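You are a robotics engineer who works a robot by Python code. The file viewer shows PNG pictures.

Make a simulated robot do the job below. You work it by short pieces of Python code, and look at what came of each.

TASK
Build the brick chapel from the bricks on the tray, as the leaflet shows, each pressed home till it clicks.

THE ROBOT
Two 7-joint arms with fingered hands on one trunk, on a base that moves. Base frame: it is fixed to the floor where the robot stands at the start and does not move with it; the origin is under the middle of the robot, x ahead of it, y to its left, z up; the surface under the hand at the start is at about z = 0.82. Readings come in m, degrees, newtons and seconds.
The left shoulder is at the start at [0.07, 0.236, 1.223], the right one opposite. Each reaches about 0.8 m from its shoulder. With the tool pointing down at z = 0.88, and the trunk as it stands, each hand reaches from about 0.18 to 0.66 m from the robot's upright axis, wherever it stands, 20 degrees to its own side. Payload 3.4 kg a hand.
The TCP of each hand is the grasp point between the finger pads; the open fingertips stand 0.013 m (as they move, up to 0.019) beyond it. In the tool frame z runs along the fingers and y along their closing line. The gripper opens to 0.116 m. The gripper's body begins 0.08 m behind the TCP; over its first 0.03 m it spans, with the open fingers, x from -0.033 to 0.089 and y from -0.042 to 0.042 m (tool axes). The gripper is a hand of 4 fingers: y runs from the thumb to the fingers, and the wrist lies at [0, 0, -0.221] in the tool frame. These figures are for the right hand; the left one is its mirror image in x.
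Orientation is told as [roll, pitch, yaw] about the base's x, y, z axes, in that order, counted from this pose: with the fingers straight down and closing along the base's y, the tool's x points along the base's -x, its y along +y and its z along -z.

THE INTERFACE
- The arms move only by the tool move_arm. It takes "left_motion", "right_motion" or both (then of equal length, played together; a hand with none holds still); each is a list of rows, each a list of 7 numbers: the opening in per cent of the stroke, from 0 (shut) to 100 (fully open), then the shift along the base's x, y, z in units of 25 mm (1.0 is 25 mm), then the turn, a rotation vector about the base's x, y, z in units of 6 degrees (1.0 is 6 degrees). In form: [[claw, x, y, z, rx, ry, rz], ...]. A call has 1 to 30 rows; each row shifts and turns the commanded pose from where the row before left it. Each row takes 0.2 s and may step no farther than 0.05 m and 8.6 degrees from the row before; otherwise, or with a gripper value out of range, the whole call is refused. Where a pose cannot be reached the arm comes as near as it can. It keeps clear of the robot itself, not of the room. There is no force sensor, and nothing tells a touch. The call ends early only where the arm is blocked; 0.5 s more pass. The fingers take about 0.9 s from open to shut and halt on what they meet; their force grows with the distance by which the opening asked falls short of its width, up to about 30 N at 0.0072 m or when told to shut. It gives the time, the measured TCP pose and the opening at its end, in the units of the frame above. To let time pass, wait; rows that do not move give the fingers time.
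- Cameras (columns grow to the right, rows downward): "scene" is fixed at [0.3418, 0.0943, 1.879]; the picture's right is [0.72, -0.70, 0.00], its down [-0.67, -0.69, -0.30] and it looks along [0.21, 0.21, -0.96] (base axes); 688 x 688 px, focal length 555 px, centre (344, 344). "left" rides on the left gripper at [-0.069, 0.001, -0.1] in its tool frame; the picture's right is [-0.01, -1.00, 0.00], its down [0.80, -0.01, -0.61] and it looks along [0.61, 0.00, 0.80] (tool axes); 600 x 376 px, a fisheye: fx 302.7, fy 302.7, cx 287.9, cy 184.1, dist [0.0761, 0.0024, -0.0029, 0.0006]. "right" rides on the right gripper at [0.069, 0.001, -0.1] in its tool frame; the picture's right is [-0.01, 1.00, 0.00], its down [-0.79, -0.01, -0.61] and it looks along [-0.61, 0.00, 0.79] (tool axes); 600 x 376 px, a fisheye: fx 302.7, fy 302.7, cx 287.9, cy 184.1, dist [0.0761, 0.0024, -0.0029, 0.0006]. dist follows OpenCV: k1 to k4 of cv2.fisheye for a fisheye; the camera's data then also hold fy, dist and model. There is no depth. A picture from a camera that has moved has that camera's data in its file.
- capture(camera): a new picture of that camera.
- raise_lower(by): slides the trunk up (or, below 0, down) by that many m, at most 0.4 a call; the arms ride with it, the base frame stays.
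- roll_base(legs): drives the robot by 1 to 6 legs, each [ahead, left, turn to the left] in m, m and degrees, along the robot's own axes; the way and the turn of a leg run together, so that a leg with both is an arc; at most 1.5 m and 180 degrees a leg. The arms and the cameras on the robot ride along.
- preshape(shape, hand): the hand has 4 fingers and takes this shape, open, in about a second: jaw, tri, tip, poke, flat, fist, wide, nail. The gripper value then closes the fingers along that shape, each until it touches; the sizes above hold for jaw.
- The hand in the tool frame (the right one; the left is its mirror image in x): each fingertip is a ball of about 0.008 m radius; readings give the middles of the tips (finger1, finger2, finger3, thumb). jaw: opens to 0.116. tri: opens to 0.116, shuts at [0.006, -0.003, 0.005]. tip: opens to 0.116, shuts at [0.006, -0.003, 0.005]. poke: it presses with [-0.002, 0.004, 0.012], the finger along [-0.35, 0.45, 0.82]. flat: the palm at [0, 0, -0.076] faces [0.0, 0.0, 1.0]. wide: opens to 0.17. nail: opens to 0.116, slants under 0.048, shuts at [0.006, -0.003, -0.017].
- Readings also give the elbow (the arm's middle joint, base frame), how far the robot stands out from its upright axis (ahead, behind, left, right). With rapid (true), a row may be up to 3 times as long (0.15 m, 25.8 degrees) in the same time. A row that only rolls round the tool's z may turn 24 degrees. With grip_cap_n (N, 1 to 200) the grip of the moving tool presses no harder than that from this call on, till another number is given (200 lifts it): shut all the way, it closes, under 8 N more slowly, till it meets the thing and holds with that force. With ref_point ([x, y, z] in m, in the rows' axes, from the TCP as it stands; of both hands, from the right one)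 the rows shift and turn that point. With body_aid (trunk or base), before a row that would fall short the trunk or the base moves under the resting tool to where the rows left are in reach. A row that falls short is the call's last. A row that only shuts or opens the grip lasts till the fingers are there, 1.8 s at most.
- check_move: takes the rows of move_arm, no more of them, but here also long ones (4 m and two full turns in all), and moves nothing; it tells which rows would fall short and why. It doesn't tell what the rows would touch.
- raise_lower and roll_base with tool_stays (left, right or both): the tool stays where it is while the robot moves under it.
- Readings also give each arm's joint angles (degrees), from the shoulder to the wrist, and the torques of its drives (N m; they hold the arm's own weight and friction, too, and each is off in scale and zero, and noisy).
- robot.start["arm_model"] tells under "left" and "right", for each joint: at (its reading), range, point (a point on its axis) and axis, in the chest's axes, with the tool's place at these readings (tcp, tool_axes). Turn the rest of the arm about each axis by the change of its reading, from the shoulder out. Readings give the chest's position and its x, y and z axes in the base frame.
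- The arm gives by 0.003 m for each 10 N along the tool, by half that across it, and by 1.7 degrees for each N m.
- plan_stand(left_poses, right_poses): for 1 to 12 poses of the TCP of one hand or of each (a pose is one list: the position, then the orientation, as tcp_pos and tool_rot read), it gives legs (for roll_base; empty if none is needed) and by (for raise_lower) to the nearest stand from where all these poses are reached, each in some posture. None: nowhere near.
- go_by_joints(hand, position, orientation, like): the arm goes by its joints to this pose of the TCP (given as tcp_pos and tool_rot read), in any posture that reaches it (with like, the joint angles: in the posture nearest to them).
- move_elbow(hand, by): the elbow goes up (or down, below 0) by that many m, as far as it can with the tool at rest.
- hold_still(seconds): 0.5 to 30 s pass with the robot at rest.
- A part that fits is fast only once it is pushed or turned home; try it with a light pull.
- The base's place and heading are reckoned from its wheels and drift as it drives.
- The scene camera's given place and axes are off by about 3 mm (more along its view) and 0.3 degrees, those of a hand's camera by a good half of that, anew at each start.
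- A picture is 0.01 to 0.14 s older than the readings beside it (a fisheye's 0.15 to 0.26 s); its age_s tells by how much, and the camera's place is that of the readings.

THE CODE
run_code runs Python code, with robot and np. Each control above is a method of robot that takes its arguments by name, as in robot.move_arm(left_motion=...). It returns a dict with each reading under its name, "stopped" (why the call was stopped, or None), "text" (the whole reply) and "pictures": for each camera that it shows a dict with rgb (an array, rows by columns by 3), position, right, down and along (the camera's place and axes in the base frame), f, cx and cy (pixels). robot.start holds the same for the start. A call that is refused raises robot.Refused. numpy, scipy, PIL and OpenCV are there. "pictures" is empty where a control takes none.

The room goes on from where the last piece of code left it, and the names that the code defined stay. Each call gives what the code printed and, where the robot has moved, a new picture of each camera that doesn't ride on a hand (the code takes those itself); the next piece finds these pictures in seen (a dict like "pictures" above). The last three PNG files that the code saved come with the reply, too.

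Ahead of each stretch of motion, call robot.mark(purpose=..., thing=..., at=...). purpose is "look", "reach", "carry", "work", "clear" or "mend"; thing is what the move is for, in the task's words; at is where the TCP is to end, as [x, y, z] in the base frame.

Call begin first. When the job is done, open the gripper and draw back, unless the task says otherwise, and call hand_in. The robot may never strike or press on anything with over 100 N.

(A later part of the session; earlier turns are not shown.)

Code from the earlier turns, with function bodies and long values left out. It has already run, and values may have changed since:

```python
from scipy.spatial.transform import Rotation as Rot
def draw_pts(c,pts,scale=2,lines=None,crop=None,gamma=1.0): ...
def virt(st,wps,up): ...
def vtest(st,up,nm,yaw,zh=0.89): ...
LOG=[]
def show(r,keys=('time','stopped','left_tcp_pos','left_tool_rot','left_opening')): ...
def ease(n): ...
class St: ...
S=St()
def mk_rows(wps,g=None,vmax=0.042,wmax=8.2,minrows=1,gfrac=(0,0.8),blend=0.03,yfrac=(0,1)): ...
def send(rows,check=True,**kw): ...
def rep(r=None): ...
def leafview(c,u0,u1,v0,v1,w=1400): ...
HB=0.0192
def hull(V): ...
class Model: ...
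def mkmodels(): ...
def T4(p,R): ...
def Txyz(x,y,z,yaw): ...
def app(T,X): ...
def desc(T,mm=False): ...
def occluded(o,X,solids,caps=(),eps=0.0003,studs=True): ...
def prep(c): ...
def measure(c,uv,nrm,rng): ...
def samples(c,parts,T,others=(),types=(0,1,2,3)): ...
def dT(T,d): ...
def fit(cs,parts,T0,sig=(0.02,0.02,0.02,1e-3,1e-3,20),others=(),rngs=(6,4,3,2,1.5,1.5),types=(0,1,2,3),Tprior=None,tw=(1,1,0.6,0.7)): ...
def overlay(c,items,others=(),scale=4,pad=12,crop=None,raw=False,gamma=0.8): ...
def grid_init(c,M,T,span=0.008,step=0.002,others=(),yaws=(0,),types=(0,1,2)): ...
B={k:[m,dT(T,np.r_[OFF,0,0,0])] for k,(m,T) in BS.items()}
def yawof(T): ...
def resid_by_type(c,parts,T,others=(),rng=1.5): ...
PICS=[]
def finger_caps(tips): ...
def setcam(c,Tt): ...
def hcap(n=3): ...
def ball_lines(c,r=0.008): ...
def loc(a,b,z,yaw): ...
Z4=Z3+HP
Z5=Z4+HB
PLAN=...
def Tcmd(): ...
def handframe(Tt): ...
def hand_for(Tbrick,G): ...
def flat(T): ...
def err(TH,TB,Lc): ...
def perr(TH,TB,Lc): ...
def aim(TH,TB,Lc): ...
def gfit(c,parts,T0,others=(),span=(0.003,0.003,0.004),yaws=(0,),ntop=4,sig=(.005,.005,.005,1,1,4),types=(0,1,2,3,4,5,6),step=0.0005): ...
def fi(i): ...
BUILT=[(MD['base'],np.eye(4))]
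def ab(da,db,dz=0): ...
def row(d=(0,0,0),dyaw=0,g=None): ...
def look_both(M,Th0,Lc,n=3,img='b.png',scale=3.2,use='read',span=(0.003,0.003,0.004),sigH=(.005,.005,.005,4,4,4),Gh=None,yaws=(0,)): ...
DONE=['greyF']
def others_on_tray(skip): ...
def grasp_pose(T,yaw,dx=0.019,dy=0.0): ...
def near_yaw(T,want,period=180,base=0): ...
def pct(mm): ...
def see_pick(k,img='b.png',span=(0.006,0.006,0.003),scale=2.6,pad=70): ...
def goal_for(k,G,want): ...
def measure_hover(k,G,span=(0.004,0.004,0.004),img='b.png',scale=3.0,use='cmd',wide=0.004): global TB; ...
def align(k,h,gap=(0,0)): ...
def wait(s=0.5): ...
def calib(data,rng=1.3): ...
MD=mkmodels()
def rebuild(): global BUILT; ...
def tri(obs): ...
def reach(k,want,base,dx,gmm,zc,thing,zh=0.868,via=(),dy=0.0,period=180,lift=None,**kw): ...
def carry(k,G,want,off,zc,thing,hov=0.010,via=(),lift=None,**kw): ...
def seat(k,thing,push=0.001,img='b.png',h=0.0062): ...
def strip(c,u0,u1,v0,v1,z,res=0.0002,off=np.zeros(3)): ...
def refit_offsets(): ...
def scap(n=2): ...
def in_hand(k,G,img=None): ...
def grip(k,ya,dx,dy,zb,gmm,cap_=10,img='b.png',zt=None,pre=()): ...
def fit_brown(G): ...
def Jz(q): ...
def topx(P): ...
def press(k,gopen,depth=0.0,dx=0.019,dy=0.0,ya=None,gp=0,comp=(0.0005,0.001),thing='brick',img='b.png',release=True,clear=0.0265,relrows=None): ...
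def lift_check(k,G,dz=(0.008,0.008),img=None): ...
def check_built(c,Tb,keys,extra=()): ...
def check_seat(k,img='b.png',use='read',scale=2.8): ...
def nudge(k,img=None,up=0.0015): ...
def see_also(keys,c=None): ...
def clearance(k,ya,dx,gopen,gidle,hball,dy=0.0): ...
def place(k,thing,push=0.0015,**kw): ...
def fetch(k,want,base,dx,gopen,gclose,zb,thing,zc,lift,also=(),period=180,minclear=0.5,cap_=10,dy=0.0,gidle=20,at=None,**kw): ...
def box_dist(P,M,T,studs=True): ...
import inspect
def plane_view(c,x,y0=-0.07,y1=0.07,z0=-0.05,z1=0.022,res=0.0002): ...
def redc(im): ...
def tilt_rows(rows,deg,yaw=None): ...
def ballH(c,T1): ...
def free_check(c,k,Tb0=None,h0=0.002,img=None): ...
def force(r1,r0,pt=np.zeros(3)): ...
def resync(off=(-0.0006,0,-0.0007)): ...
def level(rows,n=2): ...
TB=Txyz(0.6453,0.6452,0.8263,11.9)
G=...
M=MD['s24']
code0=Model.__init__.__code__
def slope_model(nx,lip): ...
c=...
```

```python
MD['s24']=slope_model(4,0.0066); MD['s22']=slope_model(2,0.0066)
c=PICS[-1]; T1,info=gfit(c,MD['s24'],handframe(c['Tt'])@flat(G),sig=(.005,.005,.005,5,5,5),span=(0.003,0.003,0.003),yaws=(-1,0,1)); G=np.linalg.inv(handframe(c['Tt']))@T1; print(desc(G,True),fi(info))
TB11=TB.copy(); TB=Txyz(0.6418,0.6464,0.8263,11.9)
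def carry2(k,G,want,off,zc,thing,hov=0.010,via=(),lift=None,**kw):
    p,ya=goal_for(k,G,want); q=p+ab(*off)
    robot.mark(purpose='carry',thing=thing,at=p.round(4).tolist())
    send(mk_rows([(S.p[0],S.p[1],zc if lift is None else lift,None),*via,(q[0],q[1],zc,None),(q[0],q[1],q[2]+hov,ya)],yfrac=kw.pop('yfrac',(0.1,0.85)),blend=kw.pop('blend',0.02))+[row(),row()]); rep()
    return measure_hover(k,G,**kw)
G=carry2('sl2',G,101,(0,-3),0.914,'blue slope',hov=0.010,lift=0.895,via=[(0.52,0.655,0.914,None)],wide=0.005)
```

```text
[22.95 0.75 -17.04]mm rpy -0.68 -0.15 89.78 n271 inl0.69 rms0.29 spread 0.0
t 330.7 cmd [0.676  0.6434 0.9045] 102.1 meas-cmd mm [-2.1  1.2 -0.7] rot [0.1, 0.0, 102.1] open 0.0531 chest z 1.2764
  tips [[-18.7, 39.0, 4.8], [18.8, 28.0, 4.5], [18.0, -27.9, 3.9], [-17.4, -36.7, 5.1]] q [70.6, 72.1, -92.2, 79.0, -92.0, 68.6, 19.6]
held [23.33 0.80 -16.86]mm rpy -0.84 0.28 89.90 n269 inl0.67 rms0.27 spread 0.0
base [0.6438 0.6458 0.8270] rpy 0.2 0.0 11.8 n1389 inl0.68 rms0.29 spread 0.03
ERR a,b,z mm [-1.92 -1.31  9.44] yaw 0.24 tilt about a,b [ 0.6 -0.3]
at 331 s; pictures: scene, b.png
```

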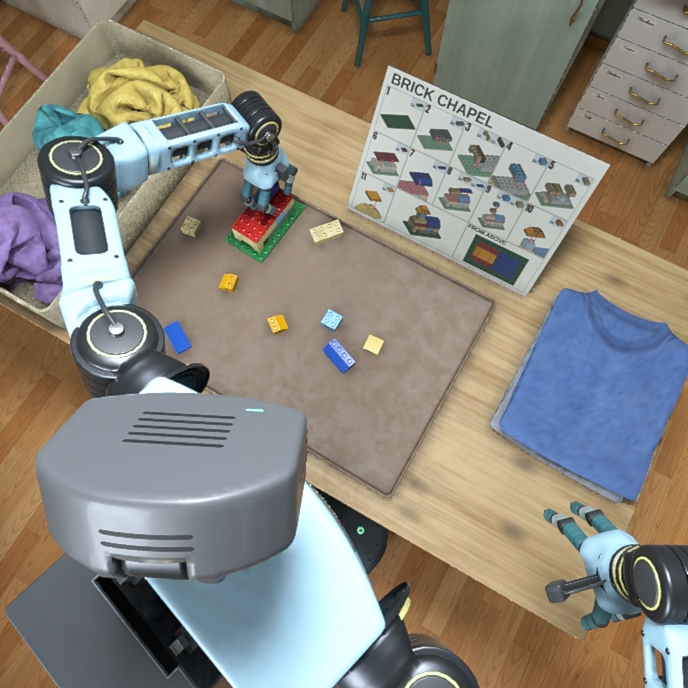

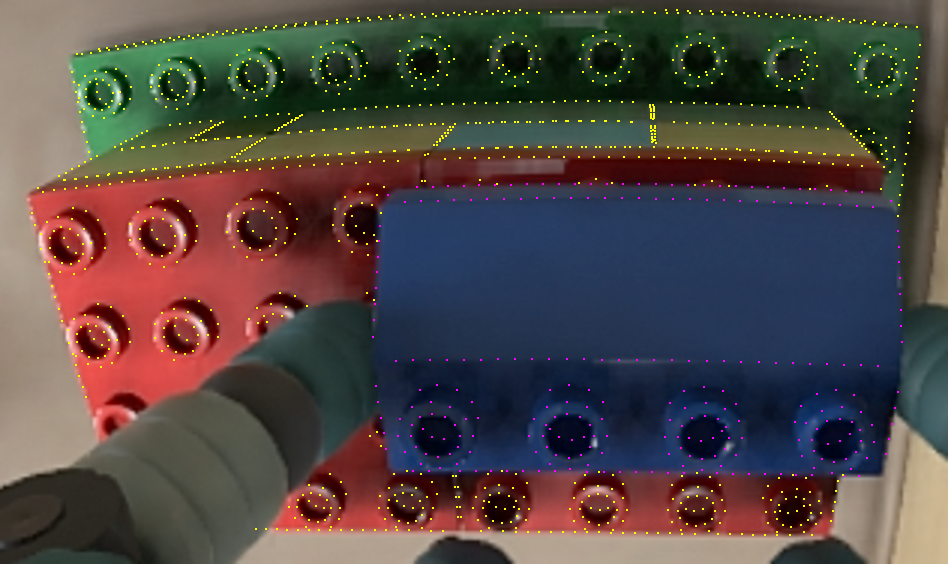

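```python
Tb=place('sl2','blue slope',gopen=72,depth=0.003,dx=0.0252)
if Tb is not None: print(force(S.r,LOG[-2][3],np.array([-0.019,0,0.013]))); Th,Tb=free_check(PICS[-1],'sl2',h0=0.001,img='a.png')
```

```text
t 332.5 cmd [0.6775 0.6451 0.8966] 101.9 meas-cmd mm [-0.6  0.6  1.9] rot [0.1, -0.1, 102.2] open 0.0512 chest z 1.2755
  tips [[-19.0, 38.1, 4.8], [18.6, 25.6, 2.9], [19.1, -24.8, 3.7], [-17.4, -36.7, 5.1]] q [70.0, 70.9, -92.3, 77.3, -92.0, 68.0, 19.1]
held [23.53 0.98 -15.85]mm rpy -1.25 0.50 90.00 n268 inl0.64 rms0.28 spread 0.01
base [0.6428 0.6463 0.8270] rpy -0.0 0.0 11.6 n1370 inl0.69 rms0.28 spread 0.01
ERR a,b,z mm [ 0.64 -0.66  4.5 ] yaw 0.30 tilt about a,b [ 1.3 -0.5]
NOT ALIGNED
t 334.1 cmd [0.6767 0.6456 0.8966] 101.6 meas-cmd mm [-1.   0.9  0.6] rot [0.2, -0.3, 101.7] open 0.0487 chest z 1.2755
  tips [[-19.0, 38.1, 4.8], [18.7, 17.8, 2.0], [19.0, -17.5, 2.1], [-19.0, -36.2, 3.5]] q [69.9, 71.1, -92.3, 77.4, -92.0, 67.9, 18.6]
held [23.36 0.63 -15.76]mm rpy -0.55 0.73 90.53 n269 inl0.64 rms0.28 spread 0.01
base [0.6432 0.6460 0.8263] rpy -0.1 0.0 11.7 n1374 inl0.69 rms0.27 spread 0.01
ERR a,b,z mm [0.18 0.17 3.96] yaw 0.37 tilt about a,b [ 0.6 -0.7]
aligned
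t 340.7 cmd [0.6768 0.6444 0.8977] 101.6 meas-cmd mm [-1.2 -1.6 14.4] rot [-0.4, -0.9, 101.9] open 0.0 chest z 1.2765
  tips [[-18.7, 6.3, 2.8], [18.9, 5.4, 4.5], [18.3, -5.0, 4.2], [-17.9, -3.6, 3.7]] q [70.6, 71.4, -91.1, 78.4, -93.1, 69.8, 19.7]
base [0.6415 0.6459 0.8252] rpy -0.8 0.5 11.6 n1207 inl0.70 rms0.27 spread 0.0 | height scan best (np.float64(4.0), 0.39) [0.35, 0.29, 0.32, 0.37, 0.36, 0.28, 0.21, 0.23, 0.31, 0.35, 0.39, 0.34, 0.31]
(array([  1.5,  -0.4, -31.5]), array([-0.1, -0.1,  0.1, -0.2,  0.1,  0.1]))
sl2 [0.6701 0.6719 0.8819] rpy -5.2 -1.8 -168.3 n127 inl0.70 rms0.27 spread 5.32
base [0.6418 0.6472 0.8251] rpy 0.1 0.1 11.9 n1165 inl0.69 rms0.27 spread 0.02
ERR a,b,z mm [0.73 2.4  5.57] yaw -0.25 tilt about a,b [5.2 1.7]
at 341 s; pictures: scene, b.png, a.png
```

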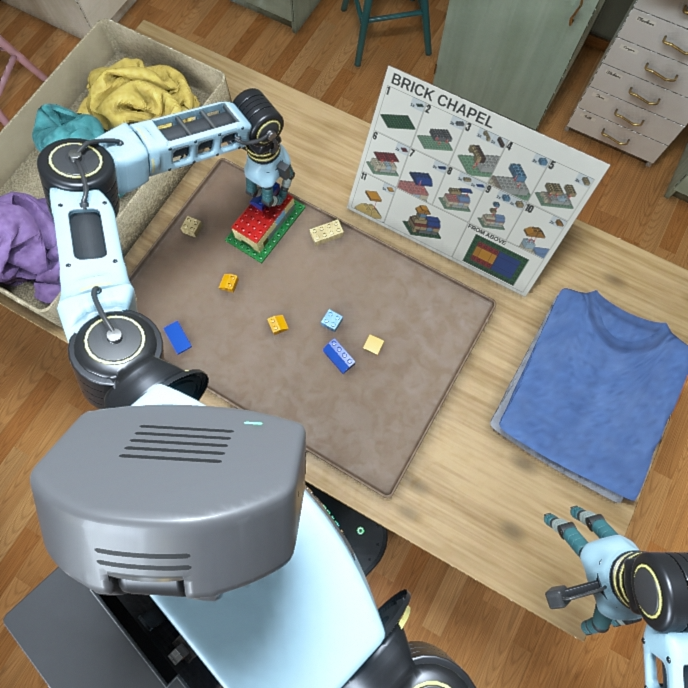

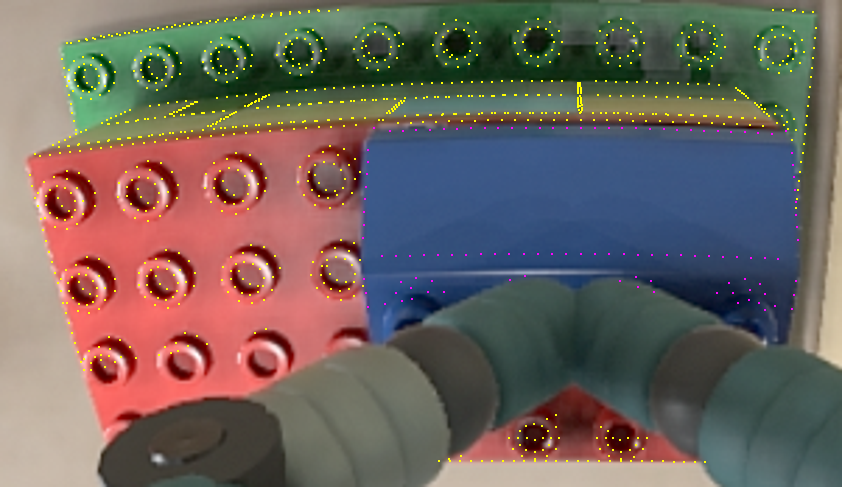

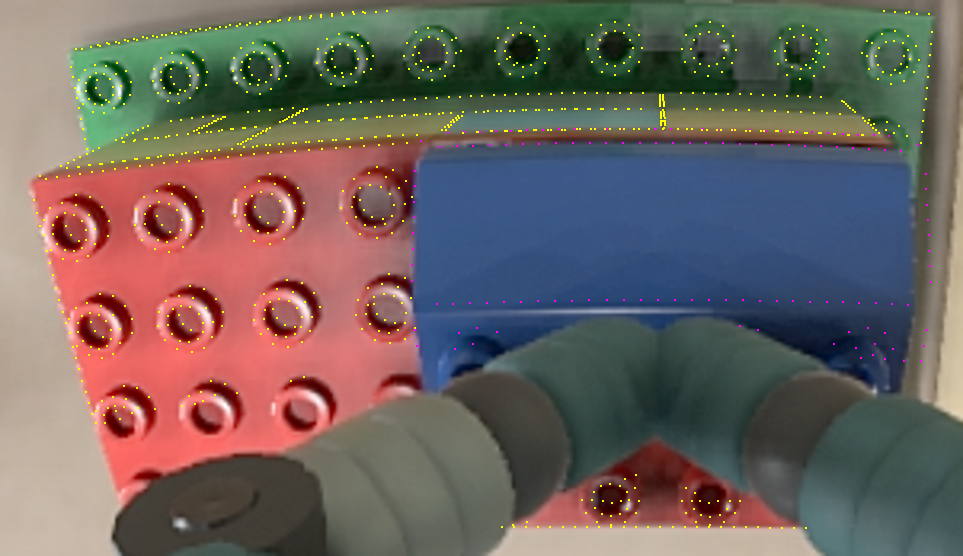

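```python
c=PICS[-1]; setcam(c,c['read']); home=Tb@PLAN['sl2']; print(ballH(c,home))
def scan_slope(c,k,Tb,img=None):
    M=MD[B[k][0]]; out=[]; oth=[(m,Tb@t) for m,t in BUILT]
    for hb in (0,0.001,0.002,0.003,0.0036):
        for hf in (0,0.001,0.002,0.003,0.004,0.005):
            ang=np.arcsin((hb-hf)/0.0315); Tt=Tb@PLAN[k]@T4([0,0,(hb+hf)/2],Rot.from_rotvec([ang,0,0]).as_matrix())
            T_,i_=fit(c,M,Tt,sig=(2e-4,3e-4,1e-5,1e-2,1e-2,0.1),rngs=(1.2,),others=oth); out.append((round(i_['inl'],2),hb*1000,hf*1000,T_))
    out.sort(key=lambda a:-a[0]); print('score, back mm, front mm',[o[:3] for o in out[:5]])
    if img: overlay(c,[(M,out[0][3]),(BUILT,Tb)],scale=3.2,pad=10,gamma=0.6).save(img)
    return out[0]
o=scan_slope(c,'sl2',Tb,'b.png')
```

```text
[[6.3, 8.4, 33.3], [5.3, 46.0, 31.0], [-5.1, 45.4, 31.4], [-3.7, 9.2, 32.4]]
score, back mm, front mm [(0.93, 0, 4.0), (0.91, 1.0, 5.0), (0.9, 0, 3.0), (0.84, 1.0, 4.0), (0.83, 2.0, 5.0)]
at 341 s; pictures: b.png
```

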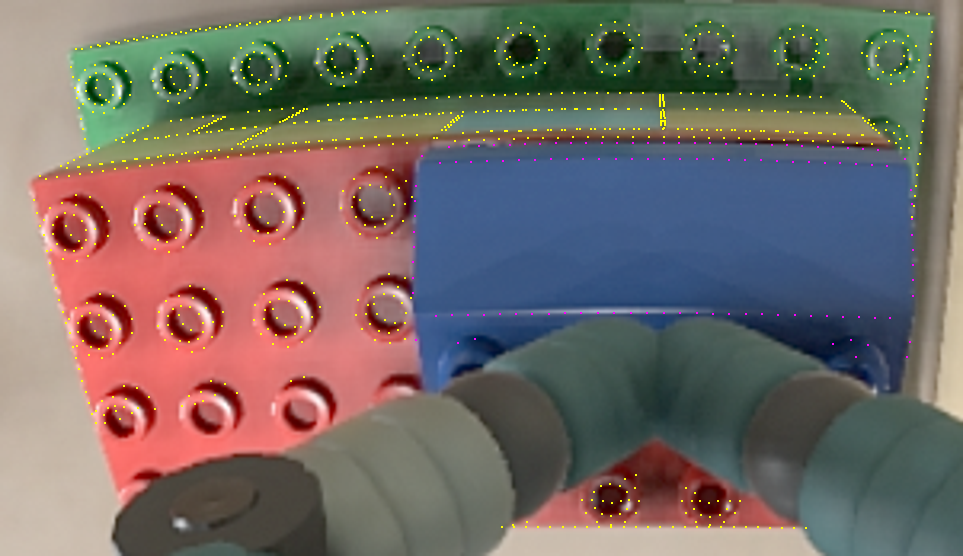

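```python
R0=LOG[-2][3]
send([row(ab(0,2.2,-2.5)),row(ab(0,1.8,-3.0)),row(),row()]); rep(); print(force(S.r,R0,np.array([-0.019,0,0.013])))
c=hcap(); setcam(c,c['read'])
Tb,i2=gfit(c,BUILT,Tb,others=[(MD['s24'],Tb@PLAN['sl2'])],sig=(.005,.005,.005,2,2,3),span=(0.004,0.004,0.003),yaws=(-1,0,1)); print(desc(Tb),fi(i2)); print(ballH(c,Tb@PLAN['sl2']))
o=scan_slope(c,'sl2',Tb,'b.png')
```

```text
t 341.7 cmd [0.676  0.6484 0.8922] 101.6 meas-cmd mm [-0.7 -4.  19.4] rot [-0.6, -1.0, 102.0] open 0.0 chest z 1.275
  tips [[-18.7, 6.3, 2.8], [18.9, 5.4, 4.5], [18.3, -5.0, 4.2], [-17.7, -3.3, 3.1]] q [70.3, 71.3, -91.0, 77.4, -92.8, 69.3, 18.9]
(array([  0. ,   3.2, -40.6]), array([ 0. , -0.2,  0. , -0.3,  0.2,  0.2]))
[0.6414 0.6462 0.8260] rpy 0.1 0.2 11.9 n1280 inl0.68 rms0.28 spread 0.01
[[5.8, 5.9, 32.0], [4.8, 43.4, 29.7], [-5.6, 42.8, 30.2], [-3.8, 6.8, 31.8]]
score, back mm, front mm [(0.98, 0, 0), (0.94, 0, 1.0), (0.86, 2.0, 1.0), (0.85, 1.0, 0), (0.85, 1.0, 1.0)]
at 342 s; pictures: scene, b.png
```

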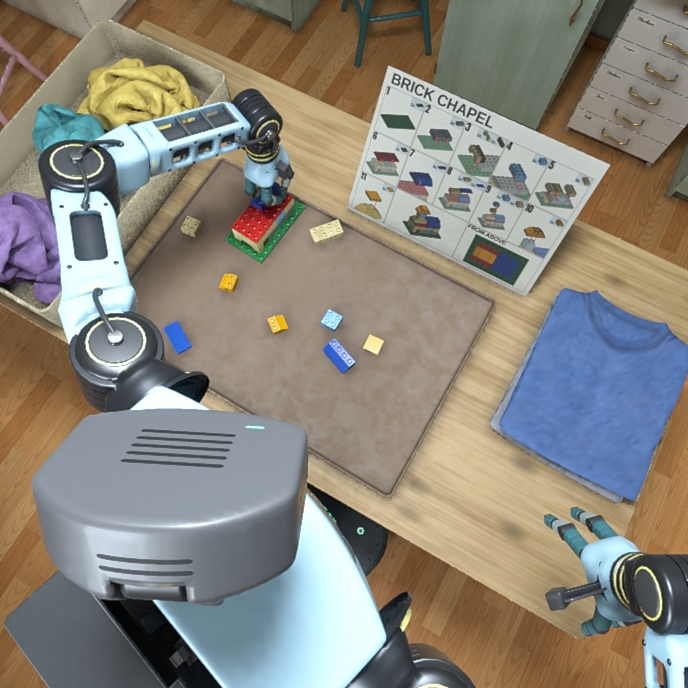

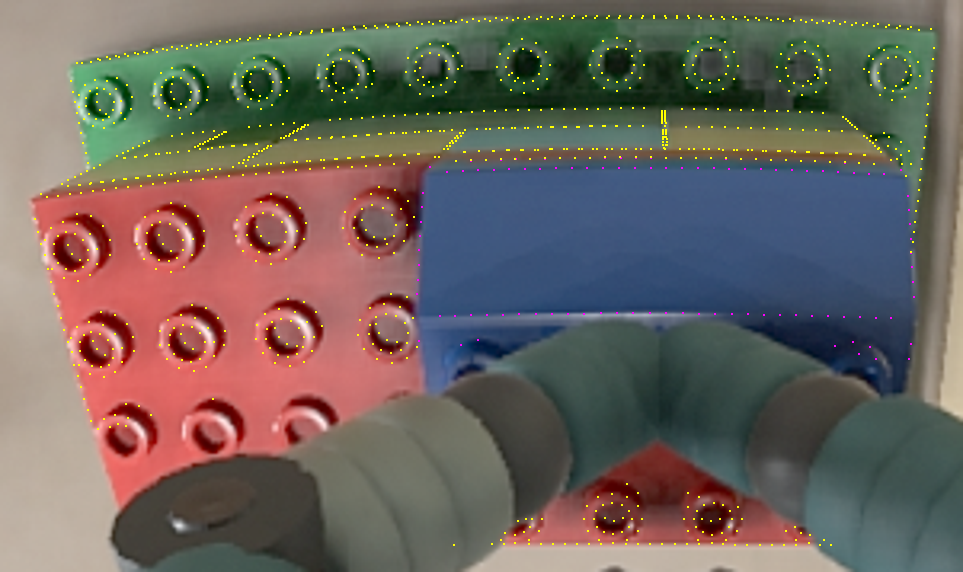

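```python
DONE.append('sl2'); rebuild(); TB=Txyz(0.6428,0.6457,0.8263,11.8)
robot.mark(purpose='clear',thing='blue slope',at=(S.p+[0,-0.003,0.032]).round(4).tolist())
send([row(ab(0,-2.0,10)),row(ab(0,-1.5,11)),row(ab(0,0,11))])
c=hcap()
G=fetch('sl1',-3,90,0.0152,72,50,0.016,'second blue slope',0.890,0.928,also=['lb2'],period=360,via=[(0.63,0.53,0.925,None)],gfrac=(0.15,0.7),yfrac=(0.12,0.95))
if G is not None: overlay(PICS[-1],[(MD['s24'],handframe(Tcmd())@G)],scale=3,pad=40,gamma=0.6).save('b.png')
Tb,i2=gfit(c,BUILT,TB,sig=(.005,.005,.005,1.5,1.5,3),span=(0.005,0.005,0.003),yaws=(-1,0,1)); print(desc(Tb),fi(i2)); check_built(c,Tb,['sl2']); overlay(c,[(BUILT,Tb)],scale=3,pad=10,gamma=0.6).save('a.png')
```

```text
t 347.3 cmd [0.5314 0.3262 0.866 ] -3.6 meas-cmd mm [0.1 1.5 0.8] rot [0.2, 0.5, -3.6] open 0.0724 chest z 1.2713
  tips [[-19.0, 43.6, 5.0], [19.0, 43.8, 4.7], [19.5, -44.3, 5.4], [-18.5, -44.3, 5.4]] q [69.9, 52.5, -107.6, 125.6, -120.6, 71.6, -13.4]
sl1 [0.5510 0.3221 0.8254] rpy -0.0 0.0 -94.3 n282 inl0.79 rms0.25 spread 0.0 shift [ 4.4 -3.1 -0.5]
   lb2 [0.5927 0.3843 0.8254] rpy -0.0 -0.0 15.5 n141 inl0.70 rms0.17 spread 0.0 [ 5.3 -3.1  0. ]
clearance ('lb2', 13.5)
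t 349.2 cmd [0.5358 0.3233 0.8414] -4.3 meas-cmd mm [-0.6 -0.1 -0.4] rot [-0.1, -0.1, -4.1] open 0.0516 chest z 1.2713
  tips [[-19.0, 37.9, 5.0], [19.5, 22.8, 2.5], [19.2, -24.7, 2.6], [-17.4, -36.8, 4.2]] q [67.3, 50.3, -108.5, 121.3, -123.2, 68.6, -14.0]
in hand [14.73 0.28 -14.35]mm rpy 0.39 0.26 -90.16 n284 inl0.83 rms0.26 spread 0.0
t 350.4 cmd [0.5358 0.3233 0.8574] -4.3 meas-cmd mm [-0.7 -1.3 -0.7] rot [-0.1, -0.1, -4.1] open 0.049 chest z 1.2713
  tips [[-19.0, 37.9, 5.0], [19.4, 17.7, 2.0], [19.6, -17.7, 1.5], [-18.2, -36.1, 3.4]] q [68.7, 51.2, -107.4, 123.5, -121.5, 70.4, -14.0]
sl1 [0.5508 0.3231 0.8436] rpy 0.6 0.5 -94.4 n284 inl0.85 rms0.23 spread 0.0 | in hand [14.88 0.97 -13.85]mm rpy 0.61 0.53 -90.04 HELD
[0.6423 0.6464 0.8264] rpy 0.2 0.2 11.7 n1405 inl0.74 rms0.26 spread 0.01
  sl2 n41 inl0.25 rms0.30 spread 0.0 ERR a,b,z mm [ 0.07 -0.03 -0.36] yaw -0.24 tilt about a,b [ 0. -0.]
at 350 s; pictures: scene, b.png, a.png
```

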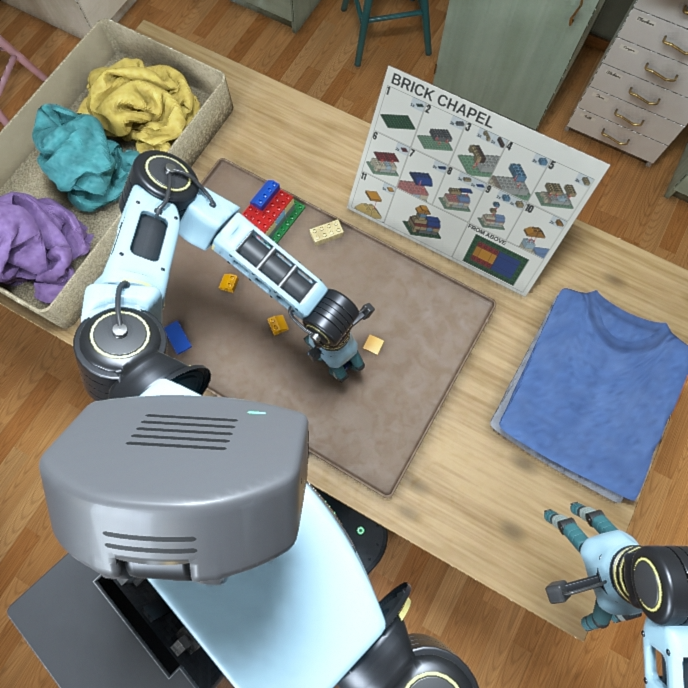

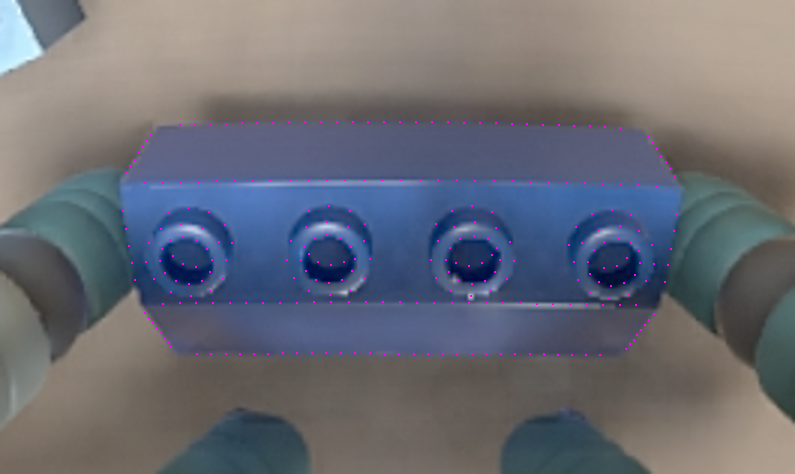

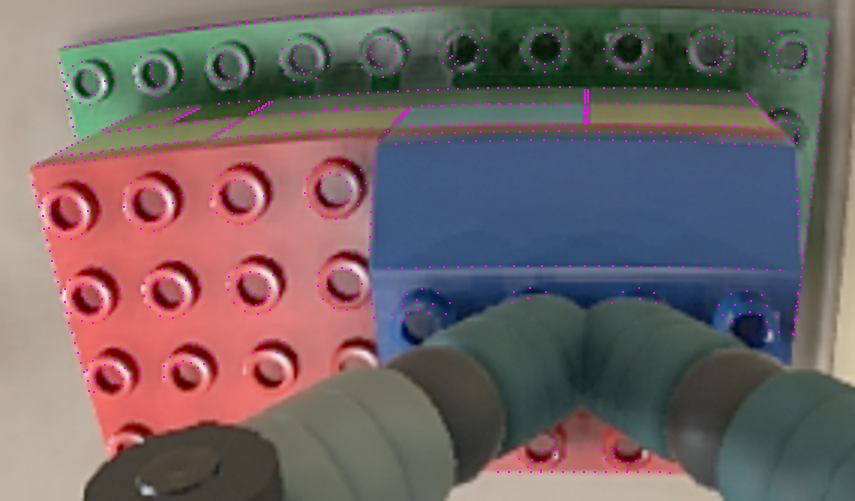

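```python
TB=Txyz(0.6425,0.6462,0.8263,11.7)
G=carry2('sl1',G,101,(0,-6),0.908,'second blue slope',hov=0.010,lift=0.890,via=[(0.675,0.53,0.908,None)],wide=0.005,yfrac=(0.05,0.75))
```

```text
t 355.4 cmd [0.6823 0.6168 0.9013] 101.7 meas-cmd mm [-0.8  0.6 -0.2] rot [0.2, -0.1, 101.8] open 0.0489 chest z 1.2724
  tips [[-19.0, 37.9, 5.0], [19.4, 17.7, 2.0], [19.0, -19.0, 2.0], [-18.3, -36.0, 4.7]] q [68.6, 70.3, -89.2, 81.3, -94.4, 69.8, 23.6]
held [14.88 1.03 -14.23]mm rpy 1.36 0.20 -90.27 n284 inl0.73 rms0.25 spread 0.0
base [0.6434 0.6456 0.8272] rpy 0.2 -0.1 11.8 n684 inl0.52 rms0.27 spread 0.03
ERR a,b,z mm [-0.76 -5.03  8.78] yaw -0.31 tilt about a,b [1.1 0.3]
at 355 s; pictures: scene, b.png
```

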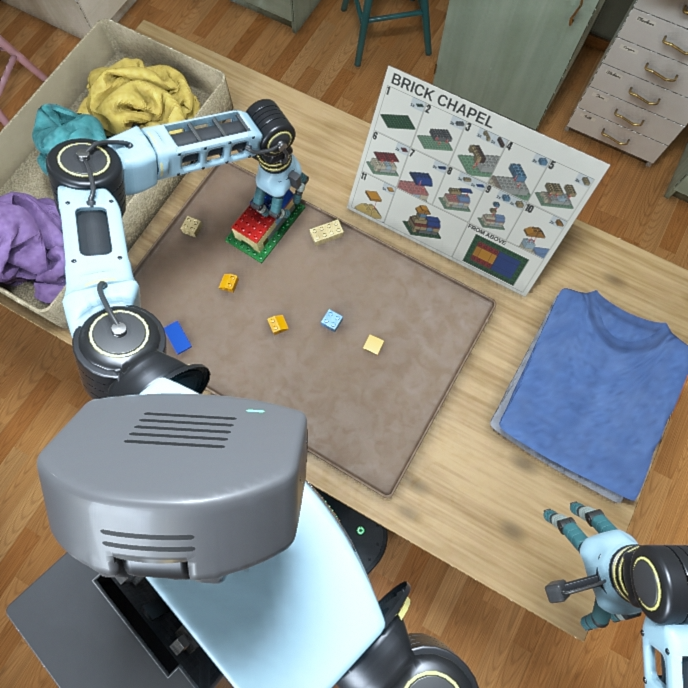

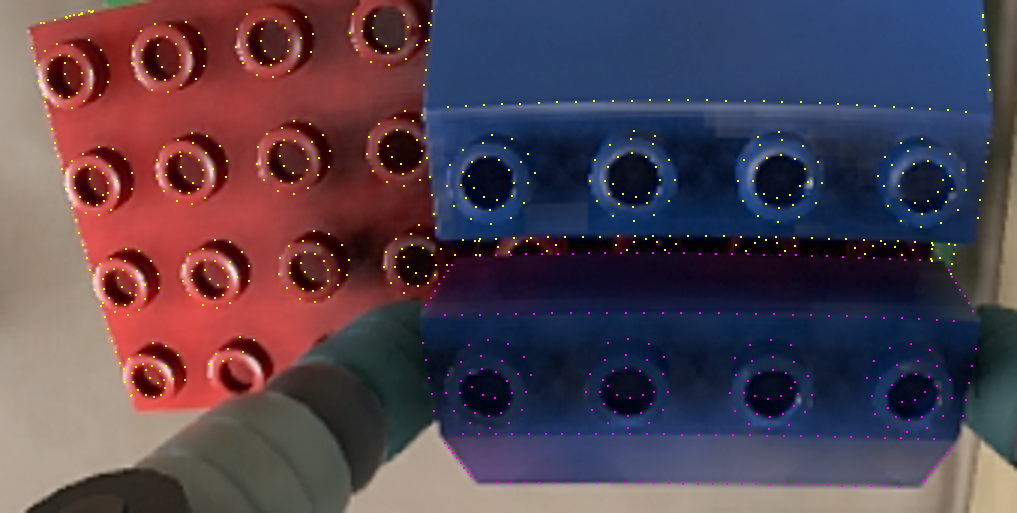

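```python
Tb=place('sl1','second blue slope',push=0.002,gopen=72,depth=0.006,dx=0.0137)
if Tb is not None:
    print(force(S.r,LOG[-2][3],np.array([-0.019,0,0.013]))); c=PICS[-1]; setcam(c,c['read'])
    Tb,i2=gfit(c,BUILT,Tb,others=[(MD['s24'],Tb@PLAN['sl1'])],sig=(.005,.005,.005,2,2,3),span=(0.004,0.004,0.003),yaws=(-1,0,1)); print(desc(Tb),fi(i2)); print(ballH(c,Tb@PLAN['sl1']))
    o=scan_slope(c,'sl1',Tb,'b.png')
```

```text
t 357.2 cmd [0.6821 0.6219 0.8946] 102.1 meas-cmd mm [-0.7  1.5  0.4] rot [0.1, 0.0, 102.2] open 0.0488 chest z 1.2724
  tips [[-19.0, 37.9, 5.0], [19.4, 17.7, 2.0], [18.1, -18.4, 2.5], [-18.3, -36.6, 3.9]] q [68.0, 69.7, -89.3, 79.7, -94.1, 69.1, 23.0]
held [14.83 1.26 -13.82]mm rpy -0.02 0.10 -90.34 n284 inl0.70 rms0.25 spread 2.38
base [0.6433 0.6455 0.8266] rpy -0.0 -0.2 11.7 n731 inl0.58 rms0.30 spread 0.23
ERR a,b,z mm [-0.01 -0.19  3.27] yaw 0.02 tilt about a,b [-0.   0.3]
aligned
t 363.8 cmd [0.6812 0.624  0.895 ] 102.1 meas-cmd mm [-1.9  0.2 17.5] rot [-0.5, -1.1, 102.4] open 0.0 chest z 1.272
  tips [[-18.3, 6.5, 4.2], [19.4, 6.2, 3.1], [19.4, -4.8, 4.6], [-17.7, -5.1, 3.8]] q [72.3, 70.5, -92.5, 80.7, -93.9, 70.3, 23.6]
base [0.6417 0.6452 0.8259] rpy -0.9 0.6 11.5 n822 inl0.58 rms0.31 spread 2.01 | height scan best (np.float64(0.0), 0.73) [0.45, 0.35, 0.73, 0.7, 0.67, 0.59, 0.15, 0.06, 0.08, 0.15, 0.18, 0.17, 0.19]
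(array([  4.5,  -2.2, -39.4]), array([ 0.1,  0.3, -0.2,  0.4,  0.1, -0.5]))
[0.6420 0.6466 0.8262] rpy 0.1 0.1 11.8 n832 inl0.58 rms0.31 spread 0.17
[[-6.9, 4.8, 31.3], [-6.2, -32.9, 31.7], [4.9, -32.7, 30.3], [4.8, 4.3, 31.8]]
score, back mm, front mm [(0.72, 0, 0), (0.67, 1.0, 1.0), (0.61, 0, 1.0), (0.59, 3.6, 5.0), (0.58, 2.0, 2.0)]
at 364 s; pictures: scene, b.png
```

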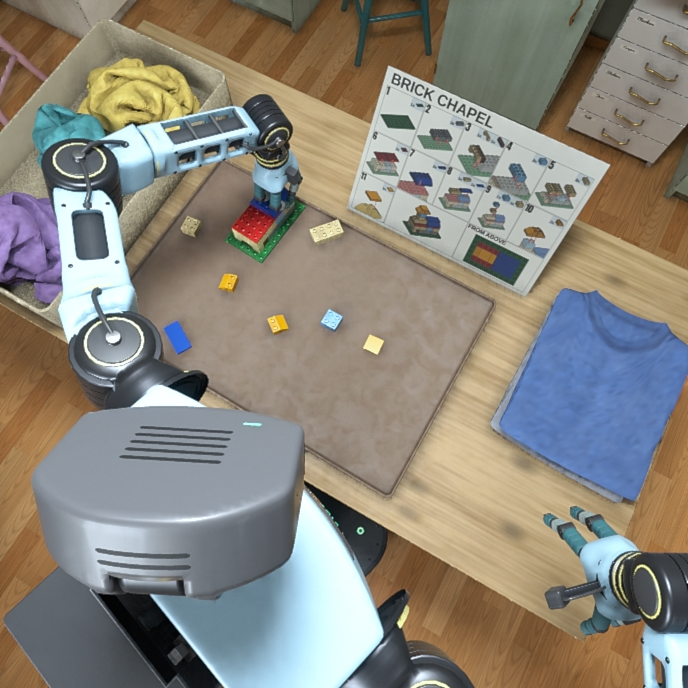

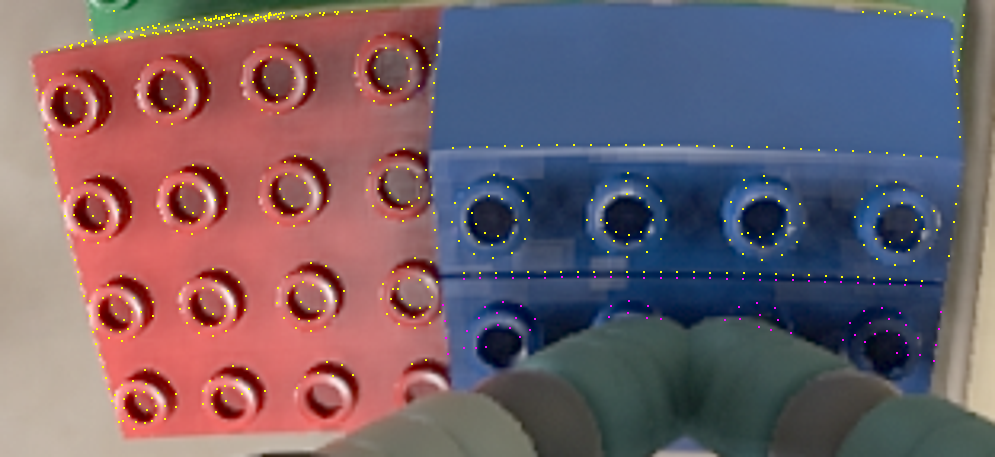

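```python
DONE.append('sl1'); rebuild(); TB=Txyz(0.6455,0.6455,0.8263,11.8)
PLAN['tanA']=loc(3,3,Z4,0); PLAN['btile']=loc(7,3,Z5,0)
robot.mark(purpose='clear',thing='second blue slope',at=(S.p+[0,0,0.032]).round(4).tolist())
send([row(ab(-0.5,-0.5,10)),row(ab(-0.5,0,11)),row(ab(0,0,11))])
S.r=robot.preshape(shape='nail',hand='left'); S.g=100
c=hcap(); Tb,i2=gfit(c,BUILT,TB,sig=(.005,.005,.005,1.5,1.5,3),span=(0.006,0.005,0.003),yaws=(-1,0,1)); print(desc(Tb),fi(i2)); check_built(c,Tb,['sl2','sl1']); overlay(c,[(BUILT,Tb)],scale=3,pad=10,gamma=0.6).save('a.png')
def nreach(k,want,period,thing,wps,gmm=20,hz=0.007,dx=0.0193,**kw):
    m,T=B[k]; ya=near_yaw(T,want,period); p=grasp_pose(T,ya,dx,0); top=T[2,3]+MD[m].h
    robot.mark(purpose='reach',thing=thing,at=[round(p[0],4),round(p[1],4),round(top-0.0095,4)])
    rows=mk_rows([*wps,(p[0],p[1],top+0.035,None),(p[0],p[1],top+hz,ya)],g=pct(gmm),gfrac=kw.pop('gfrac',(0,0.6)),yfrac=kw.pop('yfrac',(0.1,0.9)),blend=0.025)+[row(g=pct(gmm))]*2
    send(rows,grip_cap_n=200); rep()
    c,T=see_pick(k,**kw); print(ballH(c,T)); return T
T=nreach('tanA',-23,180,'tan 2x4 brick',[(0.695,0.56,0.925,None)])
```

```text
[0.6435 0.6447 0.8270] rpy -0.0 -0.2 11.7 n1090 inl0.61 rms0.29 spread 0.1
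  sl2 n122 inl0.32 rms0.28 spread 0.19 ERR a,b,z mm [ 0.06  0.11 -0.04] yaw -0.08 tilt about a,b [ 0.1 -0. ]
  sl1 n126 inl0.35 rms0.26 spread 0.0 ERR a,b,z mm [ 0.06  0.05 -0.05] yaw -0.00 tilt about a,b [ 0.1 -0. ]
t 370.5 cmd [0.7014 0.5432 0.852 ] -23.2 meas-cmd mm [-1.2 -1.3 -1. ] rot [0.0, -0.1, -23.0] open 0.0197 chest z 1.2716
  tips [[-19.2, 17.3, -17.0], [19.4, 18.2, -17.1], [19.5, -18.1, -17.2], [-18.4, -18.6, -16.7]] q [68.7, 59.2, -95.8, 79.6, -97.1, 64.3, -90.4]
tanA [0.7206 0.5340 0.8270] rpy 0.1 0.0 -23.0 n333 inl0.56 rms0.27 spread 0.0 shift [ 1.5 -1.6  1.2]
[[-2.0, 18.2, 42.0], [-40.6, 19.3, 42.0], [-40.8, -17.0, 42.2], [-2.9, -17.7, 41.7]]
at 371 s; pictures: scene, a.png, b.png
```

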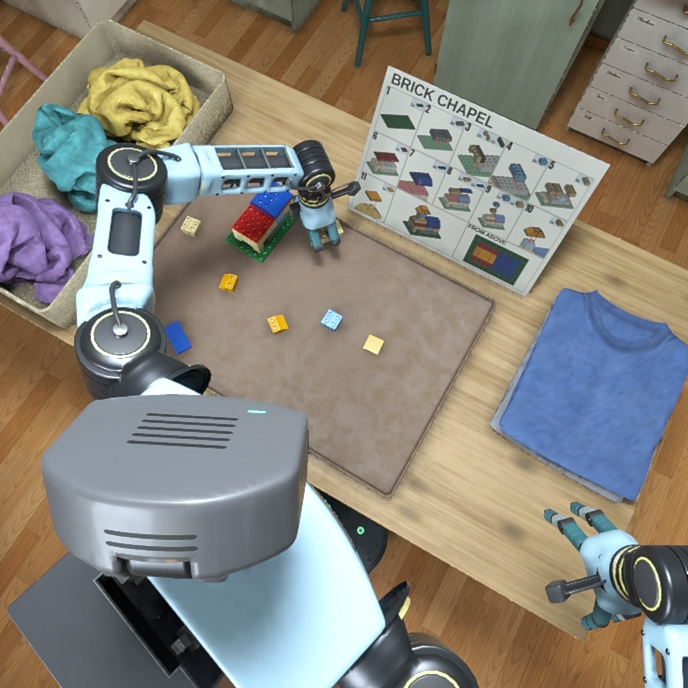

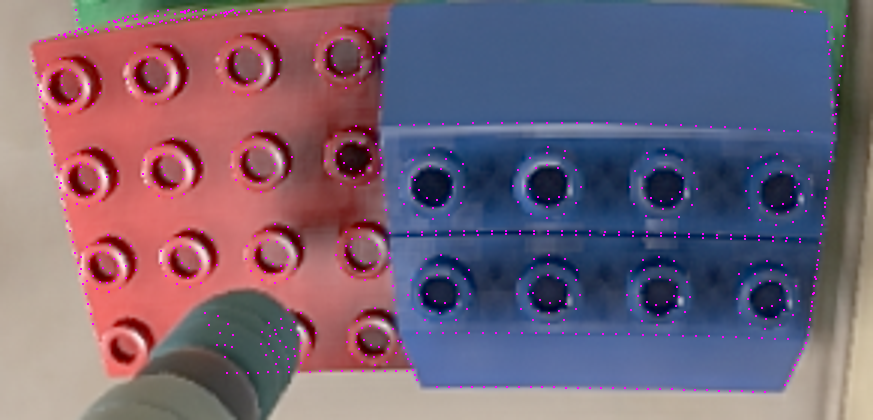

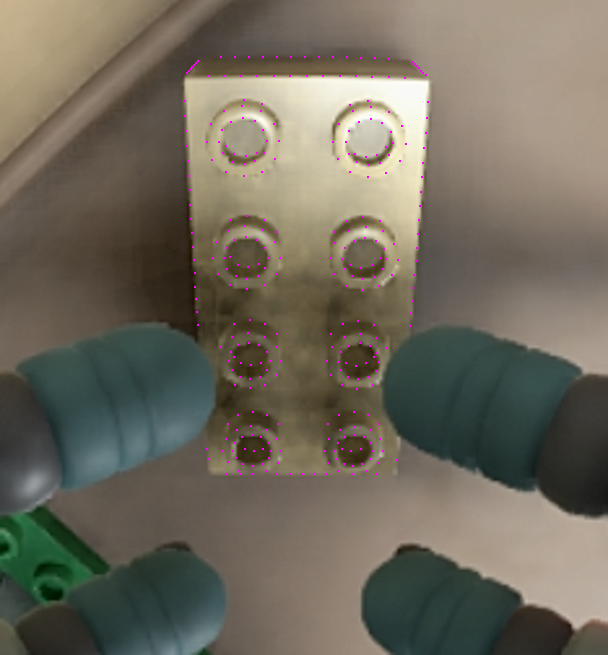

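```python
def ngrip(k,thing,period=180,dx=0.0193,at=None):
    m,T=B[k]; M=MD[m]; ya=near_yaw(T,S.yaw,period); p=grasp_pose(T,ya,dx,0.0); top=T[2,3]+M.h
    rows=mk_rows([(p[0],p[1],top,None),(p[0],p[1],top-0.0075,ya)],minrows=3,blend=0.004)+[row(),row(g=0)]; S.g=0
    rows+=[row((0,0,-0.002)),row(),row(),row()]
    send(rows,grip_cap_n=5); rep()
    c=hcap(); T1,info=gfit(c,M,T,span=(0.003,0.003,0.004),yaws=(-1,0,1),sig=(.01,.01,.01,3,3,15),step=0.0006); print(desc(T1),fi(info)); bh=ballH(c,T1); print('balls in its frame',bh)
    G0=np.linalg.inv(handframe(c['Tt']))@T1; print(desc(G0,True)); tp=np.array(c['tips'])
    if max(bh[0][2],bh[3][2])-M.h*1000<9.6 and tp[0,1]-tp[3,1]>0.0245:
        robot.mark(purpose='carry',thing=thing,at=((TB@PLAN[k])[:3,3]+[-0.019,-0.004,M.h-0.009]).round(4).tolist())
        G,held=lift_check(k,G0,dz=(0.008,0.008),img='b.png'); return G if held else None
    draw_pts(c,None,scale=4,lines=ball_lines(c),crop=(140,40,440,310),gamma=0.6).save('b.png'); print('not lifted')
G=ngrip('tanA','tan 2x4 brick')
```

```text
t 372.8 cmd [0.7029 0.5416 0.8367] -23.0 meas-cmd mm [-1.5  1.2  1.4] rot [0.0, -0.1, -23.0] open 0.0074 chest z 1.2716
  tips [[-19.6, 14.1, -17.5], [20.4, 6.9, -18.2], [18.9, -6.7, -19.6], [-19.4, -14.4, -17.1]] q [67.2, 57.5, -96.0, 77.1, -97.1, 62.6, -91.0]
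[0.7220 0.5337 0.8264] rpy 0.2 -0.0 -23.0 n284 inl0.59 rms0.24 spread 0.0
balls in its frame [[-1.1, 14.0, 27.7], [-41.1, 6.8, 28.5], [-39.6, -6.8, 29.9], [-1.3, -14.5, 27.4]]
[20.70 0.23 -10.29]mm rpy 0.20 -0.03 0.00
t 373.7 cmd [0.7029 0.5416 0.8527] -23.0 meas-cmd mm [-0.9  0.4  0.7] rot [0.1, -0.2, -23.0] open 0.0074 chest z 1.2716
  tips [[-19.6, 14.1, -17.5], [18.6, 6.8, -18.0], [19.5, -6.5, -19.5], [-19.4, -14.4, -17.1]] q [68.7, 59.2, -95.4, 79.8, -97.3, 64.6, -90.1]
tanA [0.7220 0.5338 0.8424] rpy 0.2 -0.0 -23.0 n284 inl0.58 rms0.23 spread 0.0 | in hand [20.67 0.28 -10.33]mm rpy 0.24 -0.02 -0.04 HELD
at 374 s; pictures: scene, b.png
```

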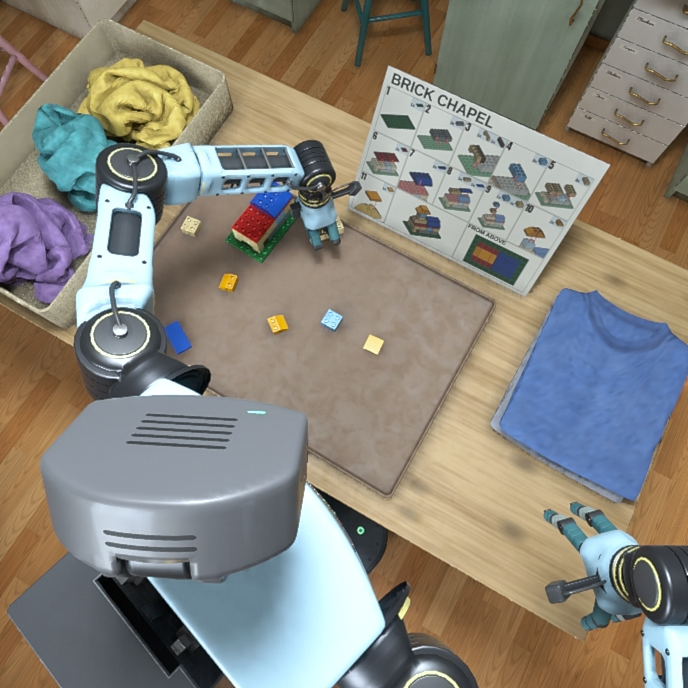

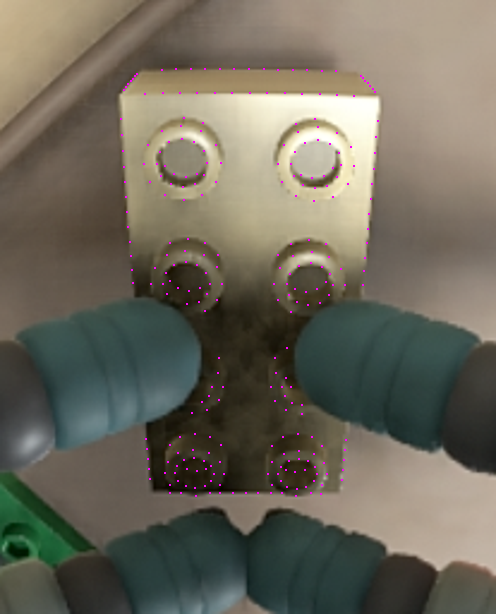

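```python
TB=Txyz(0.6458,0.6445,0.8263,11.7)
G=carry2('tanA',G,11,(-5,-1),0.916,'tan 2x4 brick',hov=0.009,lift=0.912,wide=0.005)
```

```text
t 375.7 cmd [0.5896 0.6315 0.8968] 11.7 meas-cmd mm [-1.8  3.2  2. ] rot [0.0, -0.1, 11.9] open 0.0074 chest z 1.2697
  tips [[-19.6, 14.1, -17.5], [18.6, 6.8, -18.0], [19.5, -6.5, -19.5], [-19.4, -14.4, -17.1]] q [67.4, 88.8, -93.8, 101.9, -96.4, 64.2, -63.5]
held [20.79 0.27 -10.31]mm rpy -0.06 -0.26 -0.08 n285 inl0.56 rms0.27 spread 0.04
base [0.6460 0.6438 0.8244] rpy 0.3 0.1 11.8 n406 inl0.73 rms0.26 spread 0.0
ERR a,b,z mm [-5.01  0.06 10.82] yaw -0.18 tilt about a,b [-0.3 -0.4]
at 376 s; pictures: scene, b.png
```

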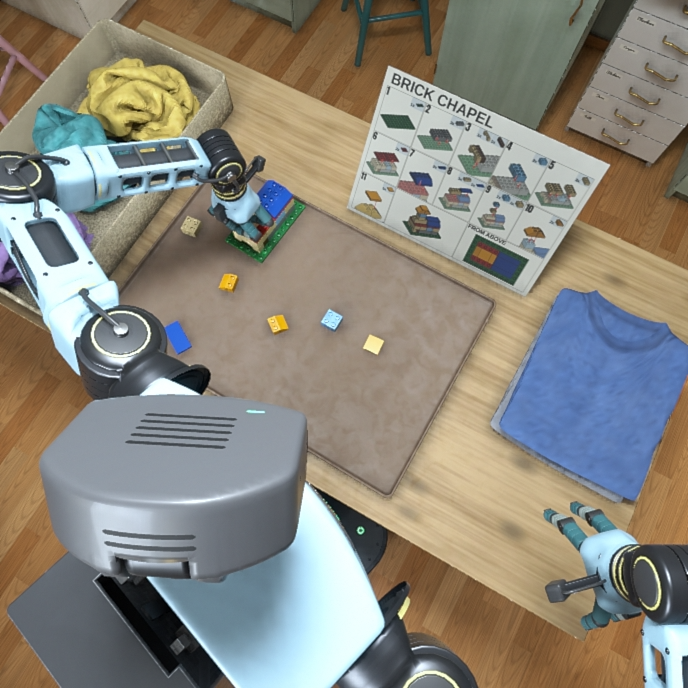

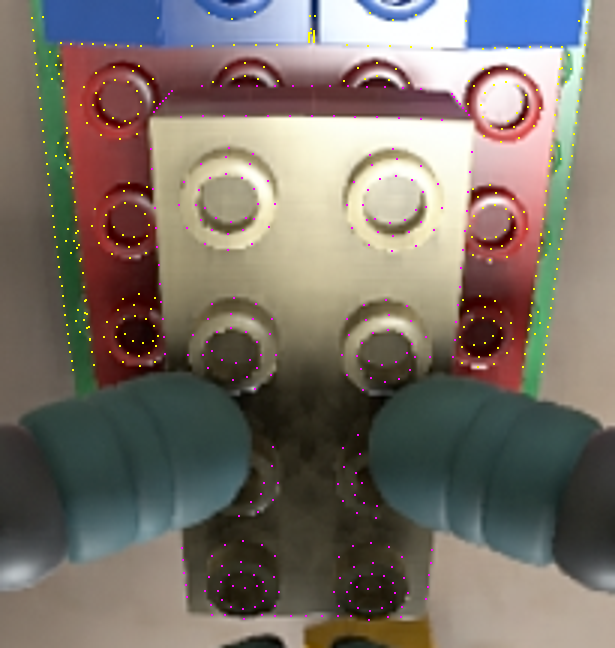

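```python
def nseat(k,thing,short=(0,0),bias=(0,0)):
    db,dy,tl=err(S.Th,TB,PLAN[k]); db=db*1000
    robot.mark(purpose='work',thing='set '+thing+' on its studs',at=(S.p+ab(-db[0],-db[1],3.5-db[2])).round(4).tolist())
    d=ab(-db[0]+short[0]+bias[0],-db[1]+short[1]+bias[1],5.6-db[2])
    send([row(d*0.55,-dy/2),row(d*0.45,-dy/2),row(),row()]); rep(); measure_hover(k,S.G,wide=0.003,use='z',img=None)
    db,dy,tl=err(S.Th,TB,PLAN[k]); db=db*1000
    pre=[row(ab(-db[0],-db[1],0),-dy),row()] if np.hypot(db[0],db[1])>0.45 or abs(dy)>0.6 else []
    send(pre+[row((0,0,(2.6-db[2])/1000)),row()]); rep(); measure_hover(k,S.G,wide=0.003,use='z')
    db,dy,tl=err(S.Th,TB,PLAN[k]); ok=np.hypot(db[0],db[1])<0.0008 and abs(dy)<1.2 and db[2]<0.0047 and np.abs(tl).max()<2.5
    print('aligned' if ok else 'NOT ALIGNED'); return ok
def npress(k,thing,travel):
    R0=S.r; robot.mark(purpose='work',thing='press '+thing+' home',at=(S.p+[0,0,-0.005]).round(4).tolist())
    n=int(np.ceil(travel/0.0055)); send([row((0.02*travel/n,0.065*travel/n,-travel/n))]*n+[row(),row()]); rep(); print(force(S.r,R0,np.array([-0.019,0,-0.011])))
    c=hcap(); return free_check(c,k,h0=0.001,img='b.png')
if nseat('tanA','tan 2x4 brick',short=(-0.4,0),bias=(0,0.5)): Th,Tb=npress('tanA','tan 2x4 brick',0.019)
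```

```text
t 376.5 cmd [0.594  0.6329 0.8916] 11.9 meas-cmd mm [-1.7 -0.3 -0.6] rot [0.0, -0.1, 11.8] open 0.0075 chest z 1.2697
  tips [[-19.6, 14.1, -17.5], [18.6, 6.8, -18.0], [19.5, -6.5, -19.5], [-19.4, -14.4, -17.1]] q [66.9, 87.3, -94.1, 100.1, -96.3, 63.4, -63.8]
held [20.87 0.32 -10.32]mm rpy 0.15 -0.53 -0.10 n286 inl0.55 rms0.26 spread 0.02
base [0.6464 0.6449 0.8253] rpy 0.3 0.0 12.0 n361 inl0.76 rms0.27 spread 0.01
ERR a,b,z mm [-0.91 -0.2   4.19] yaw -0.21 tilt about a,b [-0.2 -0.6]
t 377.4 cmd [0.5949 0.6333 0.89  ] 12.1 meas-cmd mm [-1.8  0.5  1.1] rot [0.0, -0.1, 12.2] open 0.008 chest z 1.2693
  tips [[-19.6, 14.1, -17.5], [18.6, 6.8, -18.0], [19.5, -6.5, -19.5], [-18.7, -13.4, -16.8]] q [66.8, 87.1, -94.1, 99.6, -96.2, 63.2, -63.6]
held [21.09 0.27 -10.28]mm rpy 0.10 -1.05 -0.23 n278 inl0.51 rms0.28 spread 0.0
base [0.6466 0.6448 0.8258] rpy 0.3 -0.1 11.8 n372 inl0.74 rms0.28 spread 0.02
ERR a,b,z mm [0.14 0.07 3.84] yaw 0.06 tilt about a,b [-0.2 -1. ]
aligned
t 378.7 cmd [0.5952 0.6345 0.871 ] 12.1 meas-cmd mm [-1.9 -2.  12.7] rot [0.2, -1.3, 12.2] open 0.0114 chest z 1.2694
  tips [[-19.0, 14.9, -19.7], [18.6, 6.8, -18.0], [19.5, -6.5, -19.5], [-18.7, -12.6, -19.3]] q [65.5, 86.1, -94.5, 98.4, -96.9, 60.7, -63.5]
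(array([ -0.2,  -1.5, -24. ]), array([ 0.2, -0.3, -0. , -0.3,  0.2,  0.5]))
tanA [0.6132 0.6379 0.8781] rpy 0.4 -0.4 12.0 n283 inl0.54 rms0.26 spread 0.0
base [0.6445 0.6449 0.8267] rpy 0.3 -0.3 12.0 n353 inl0.67 rms0.32 spread 0.09
ERR a,b,z mm [0.11 0.01 0.28] yaw -0.03 tilt about a,b [ 0.1 -0.2]
at 379 s; pictures: scene, b.png
```

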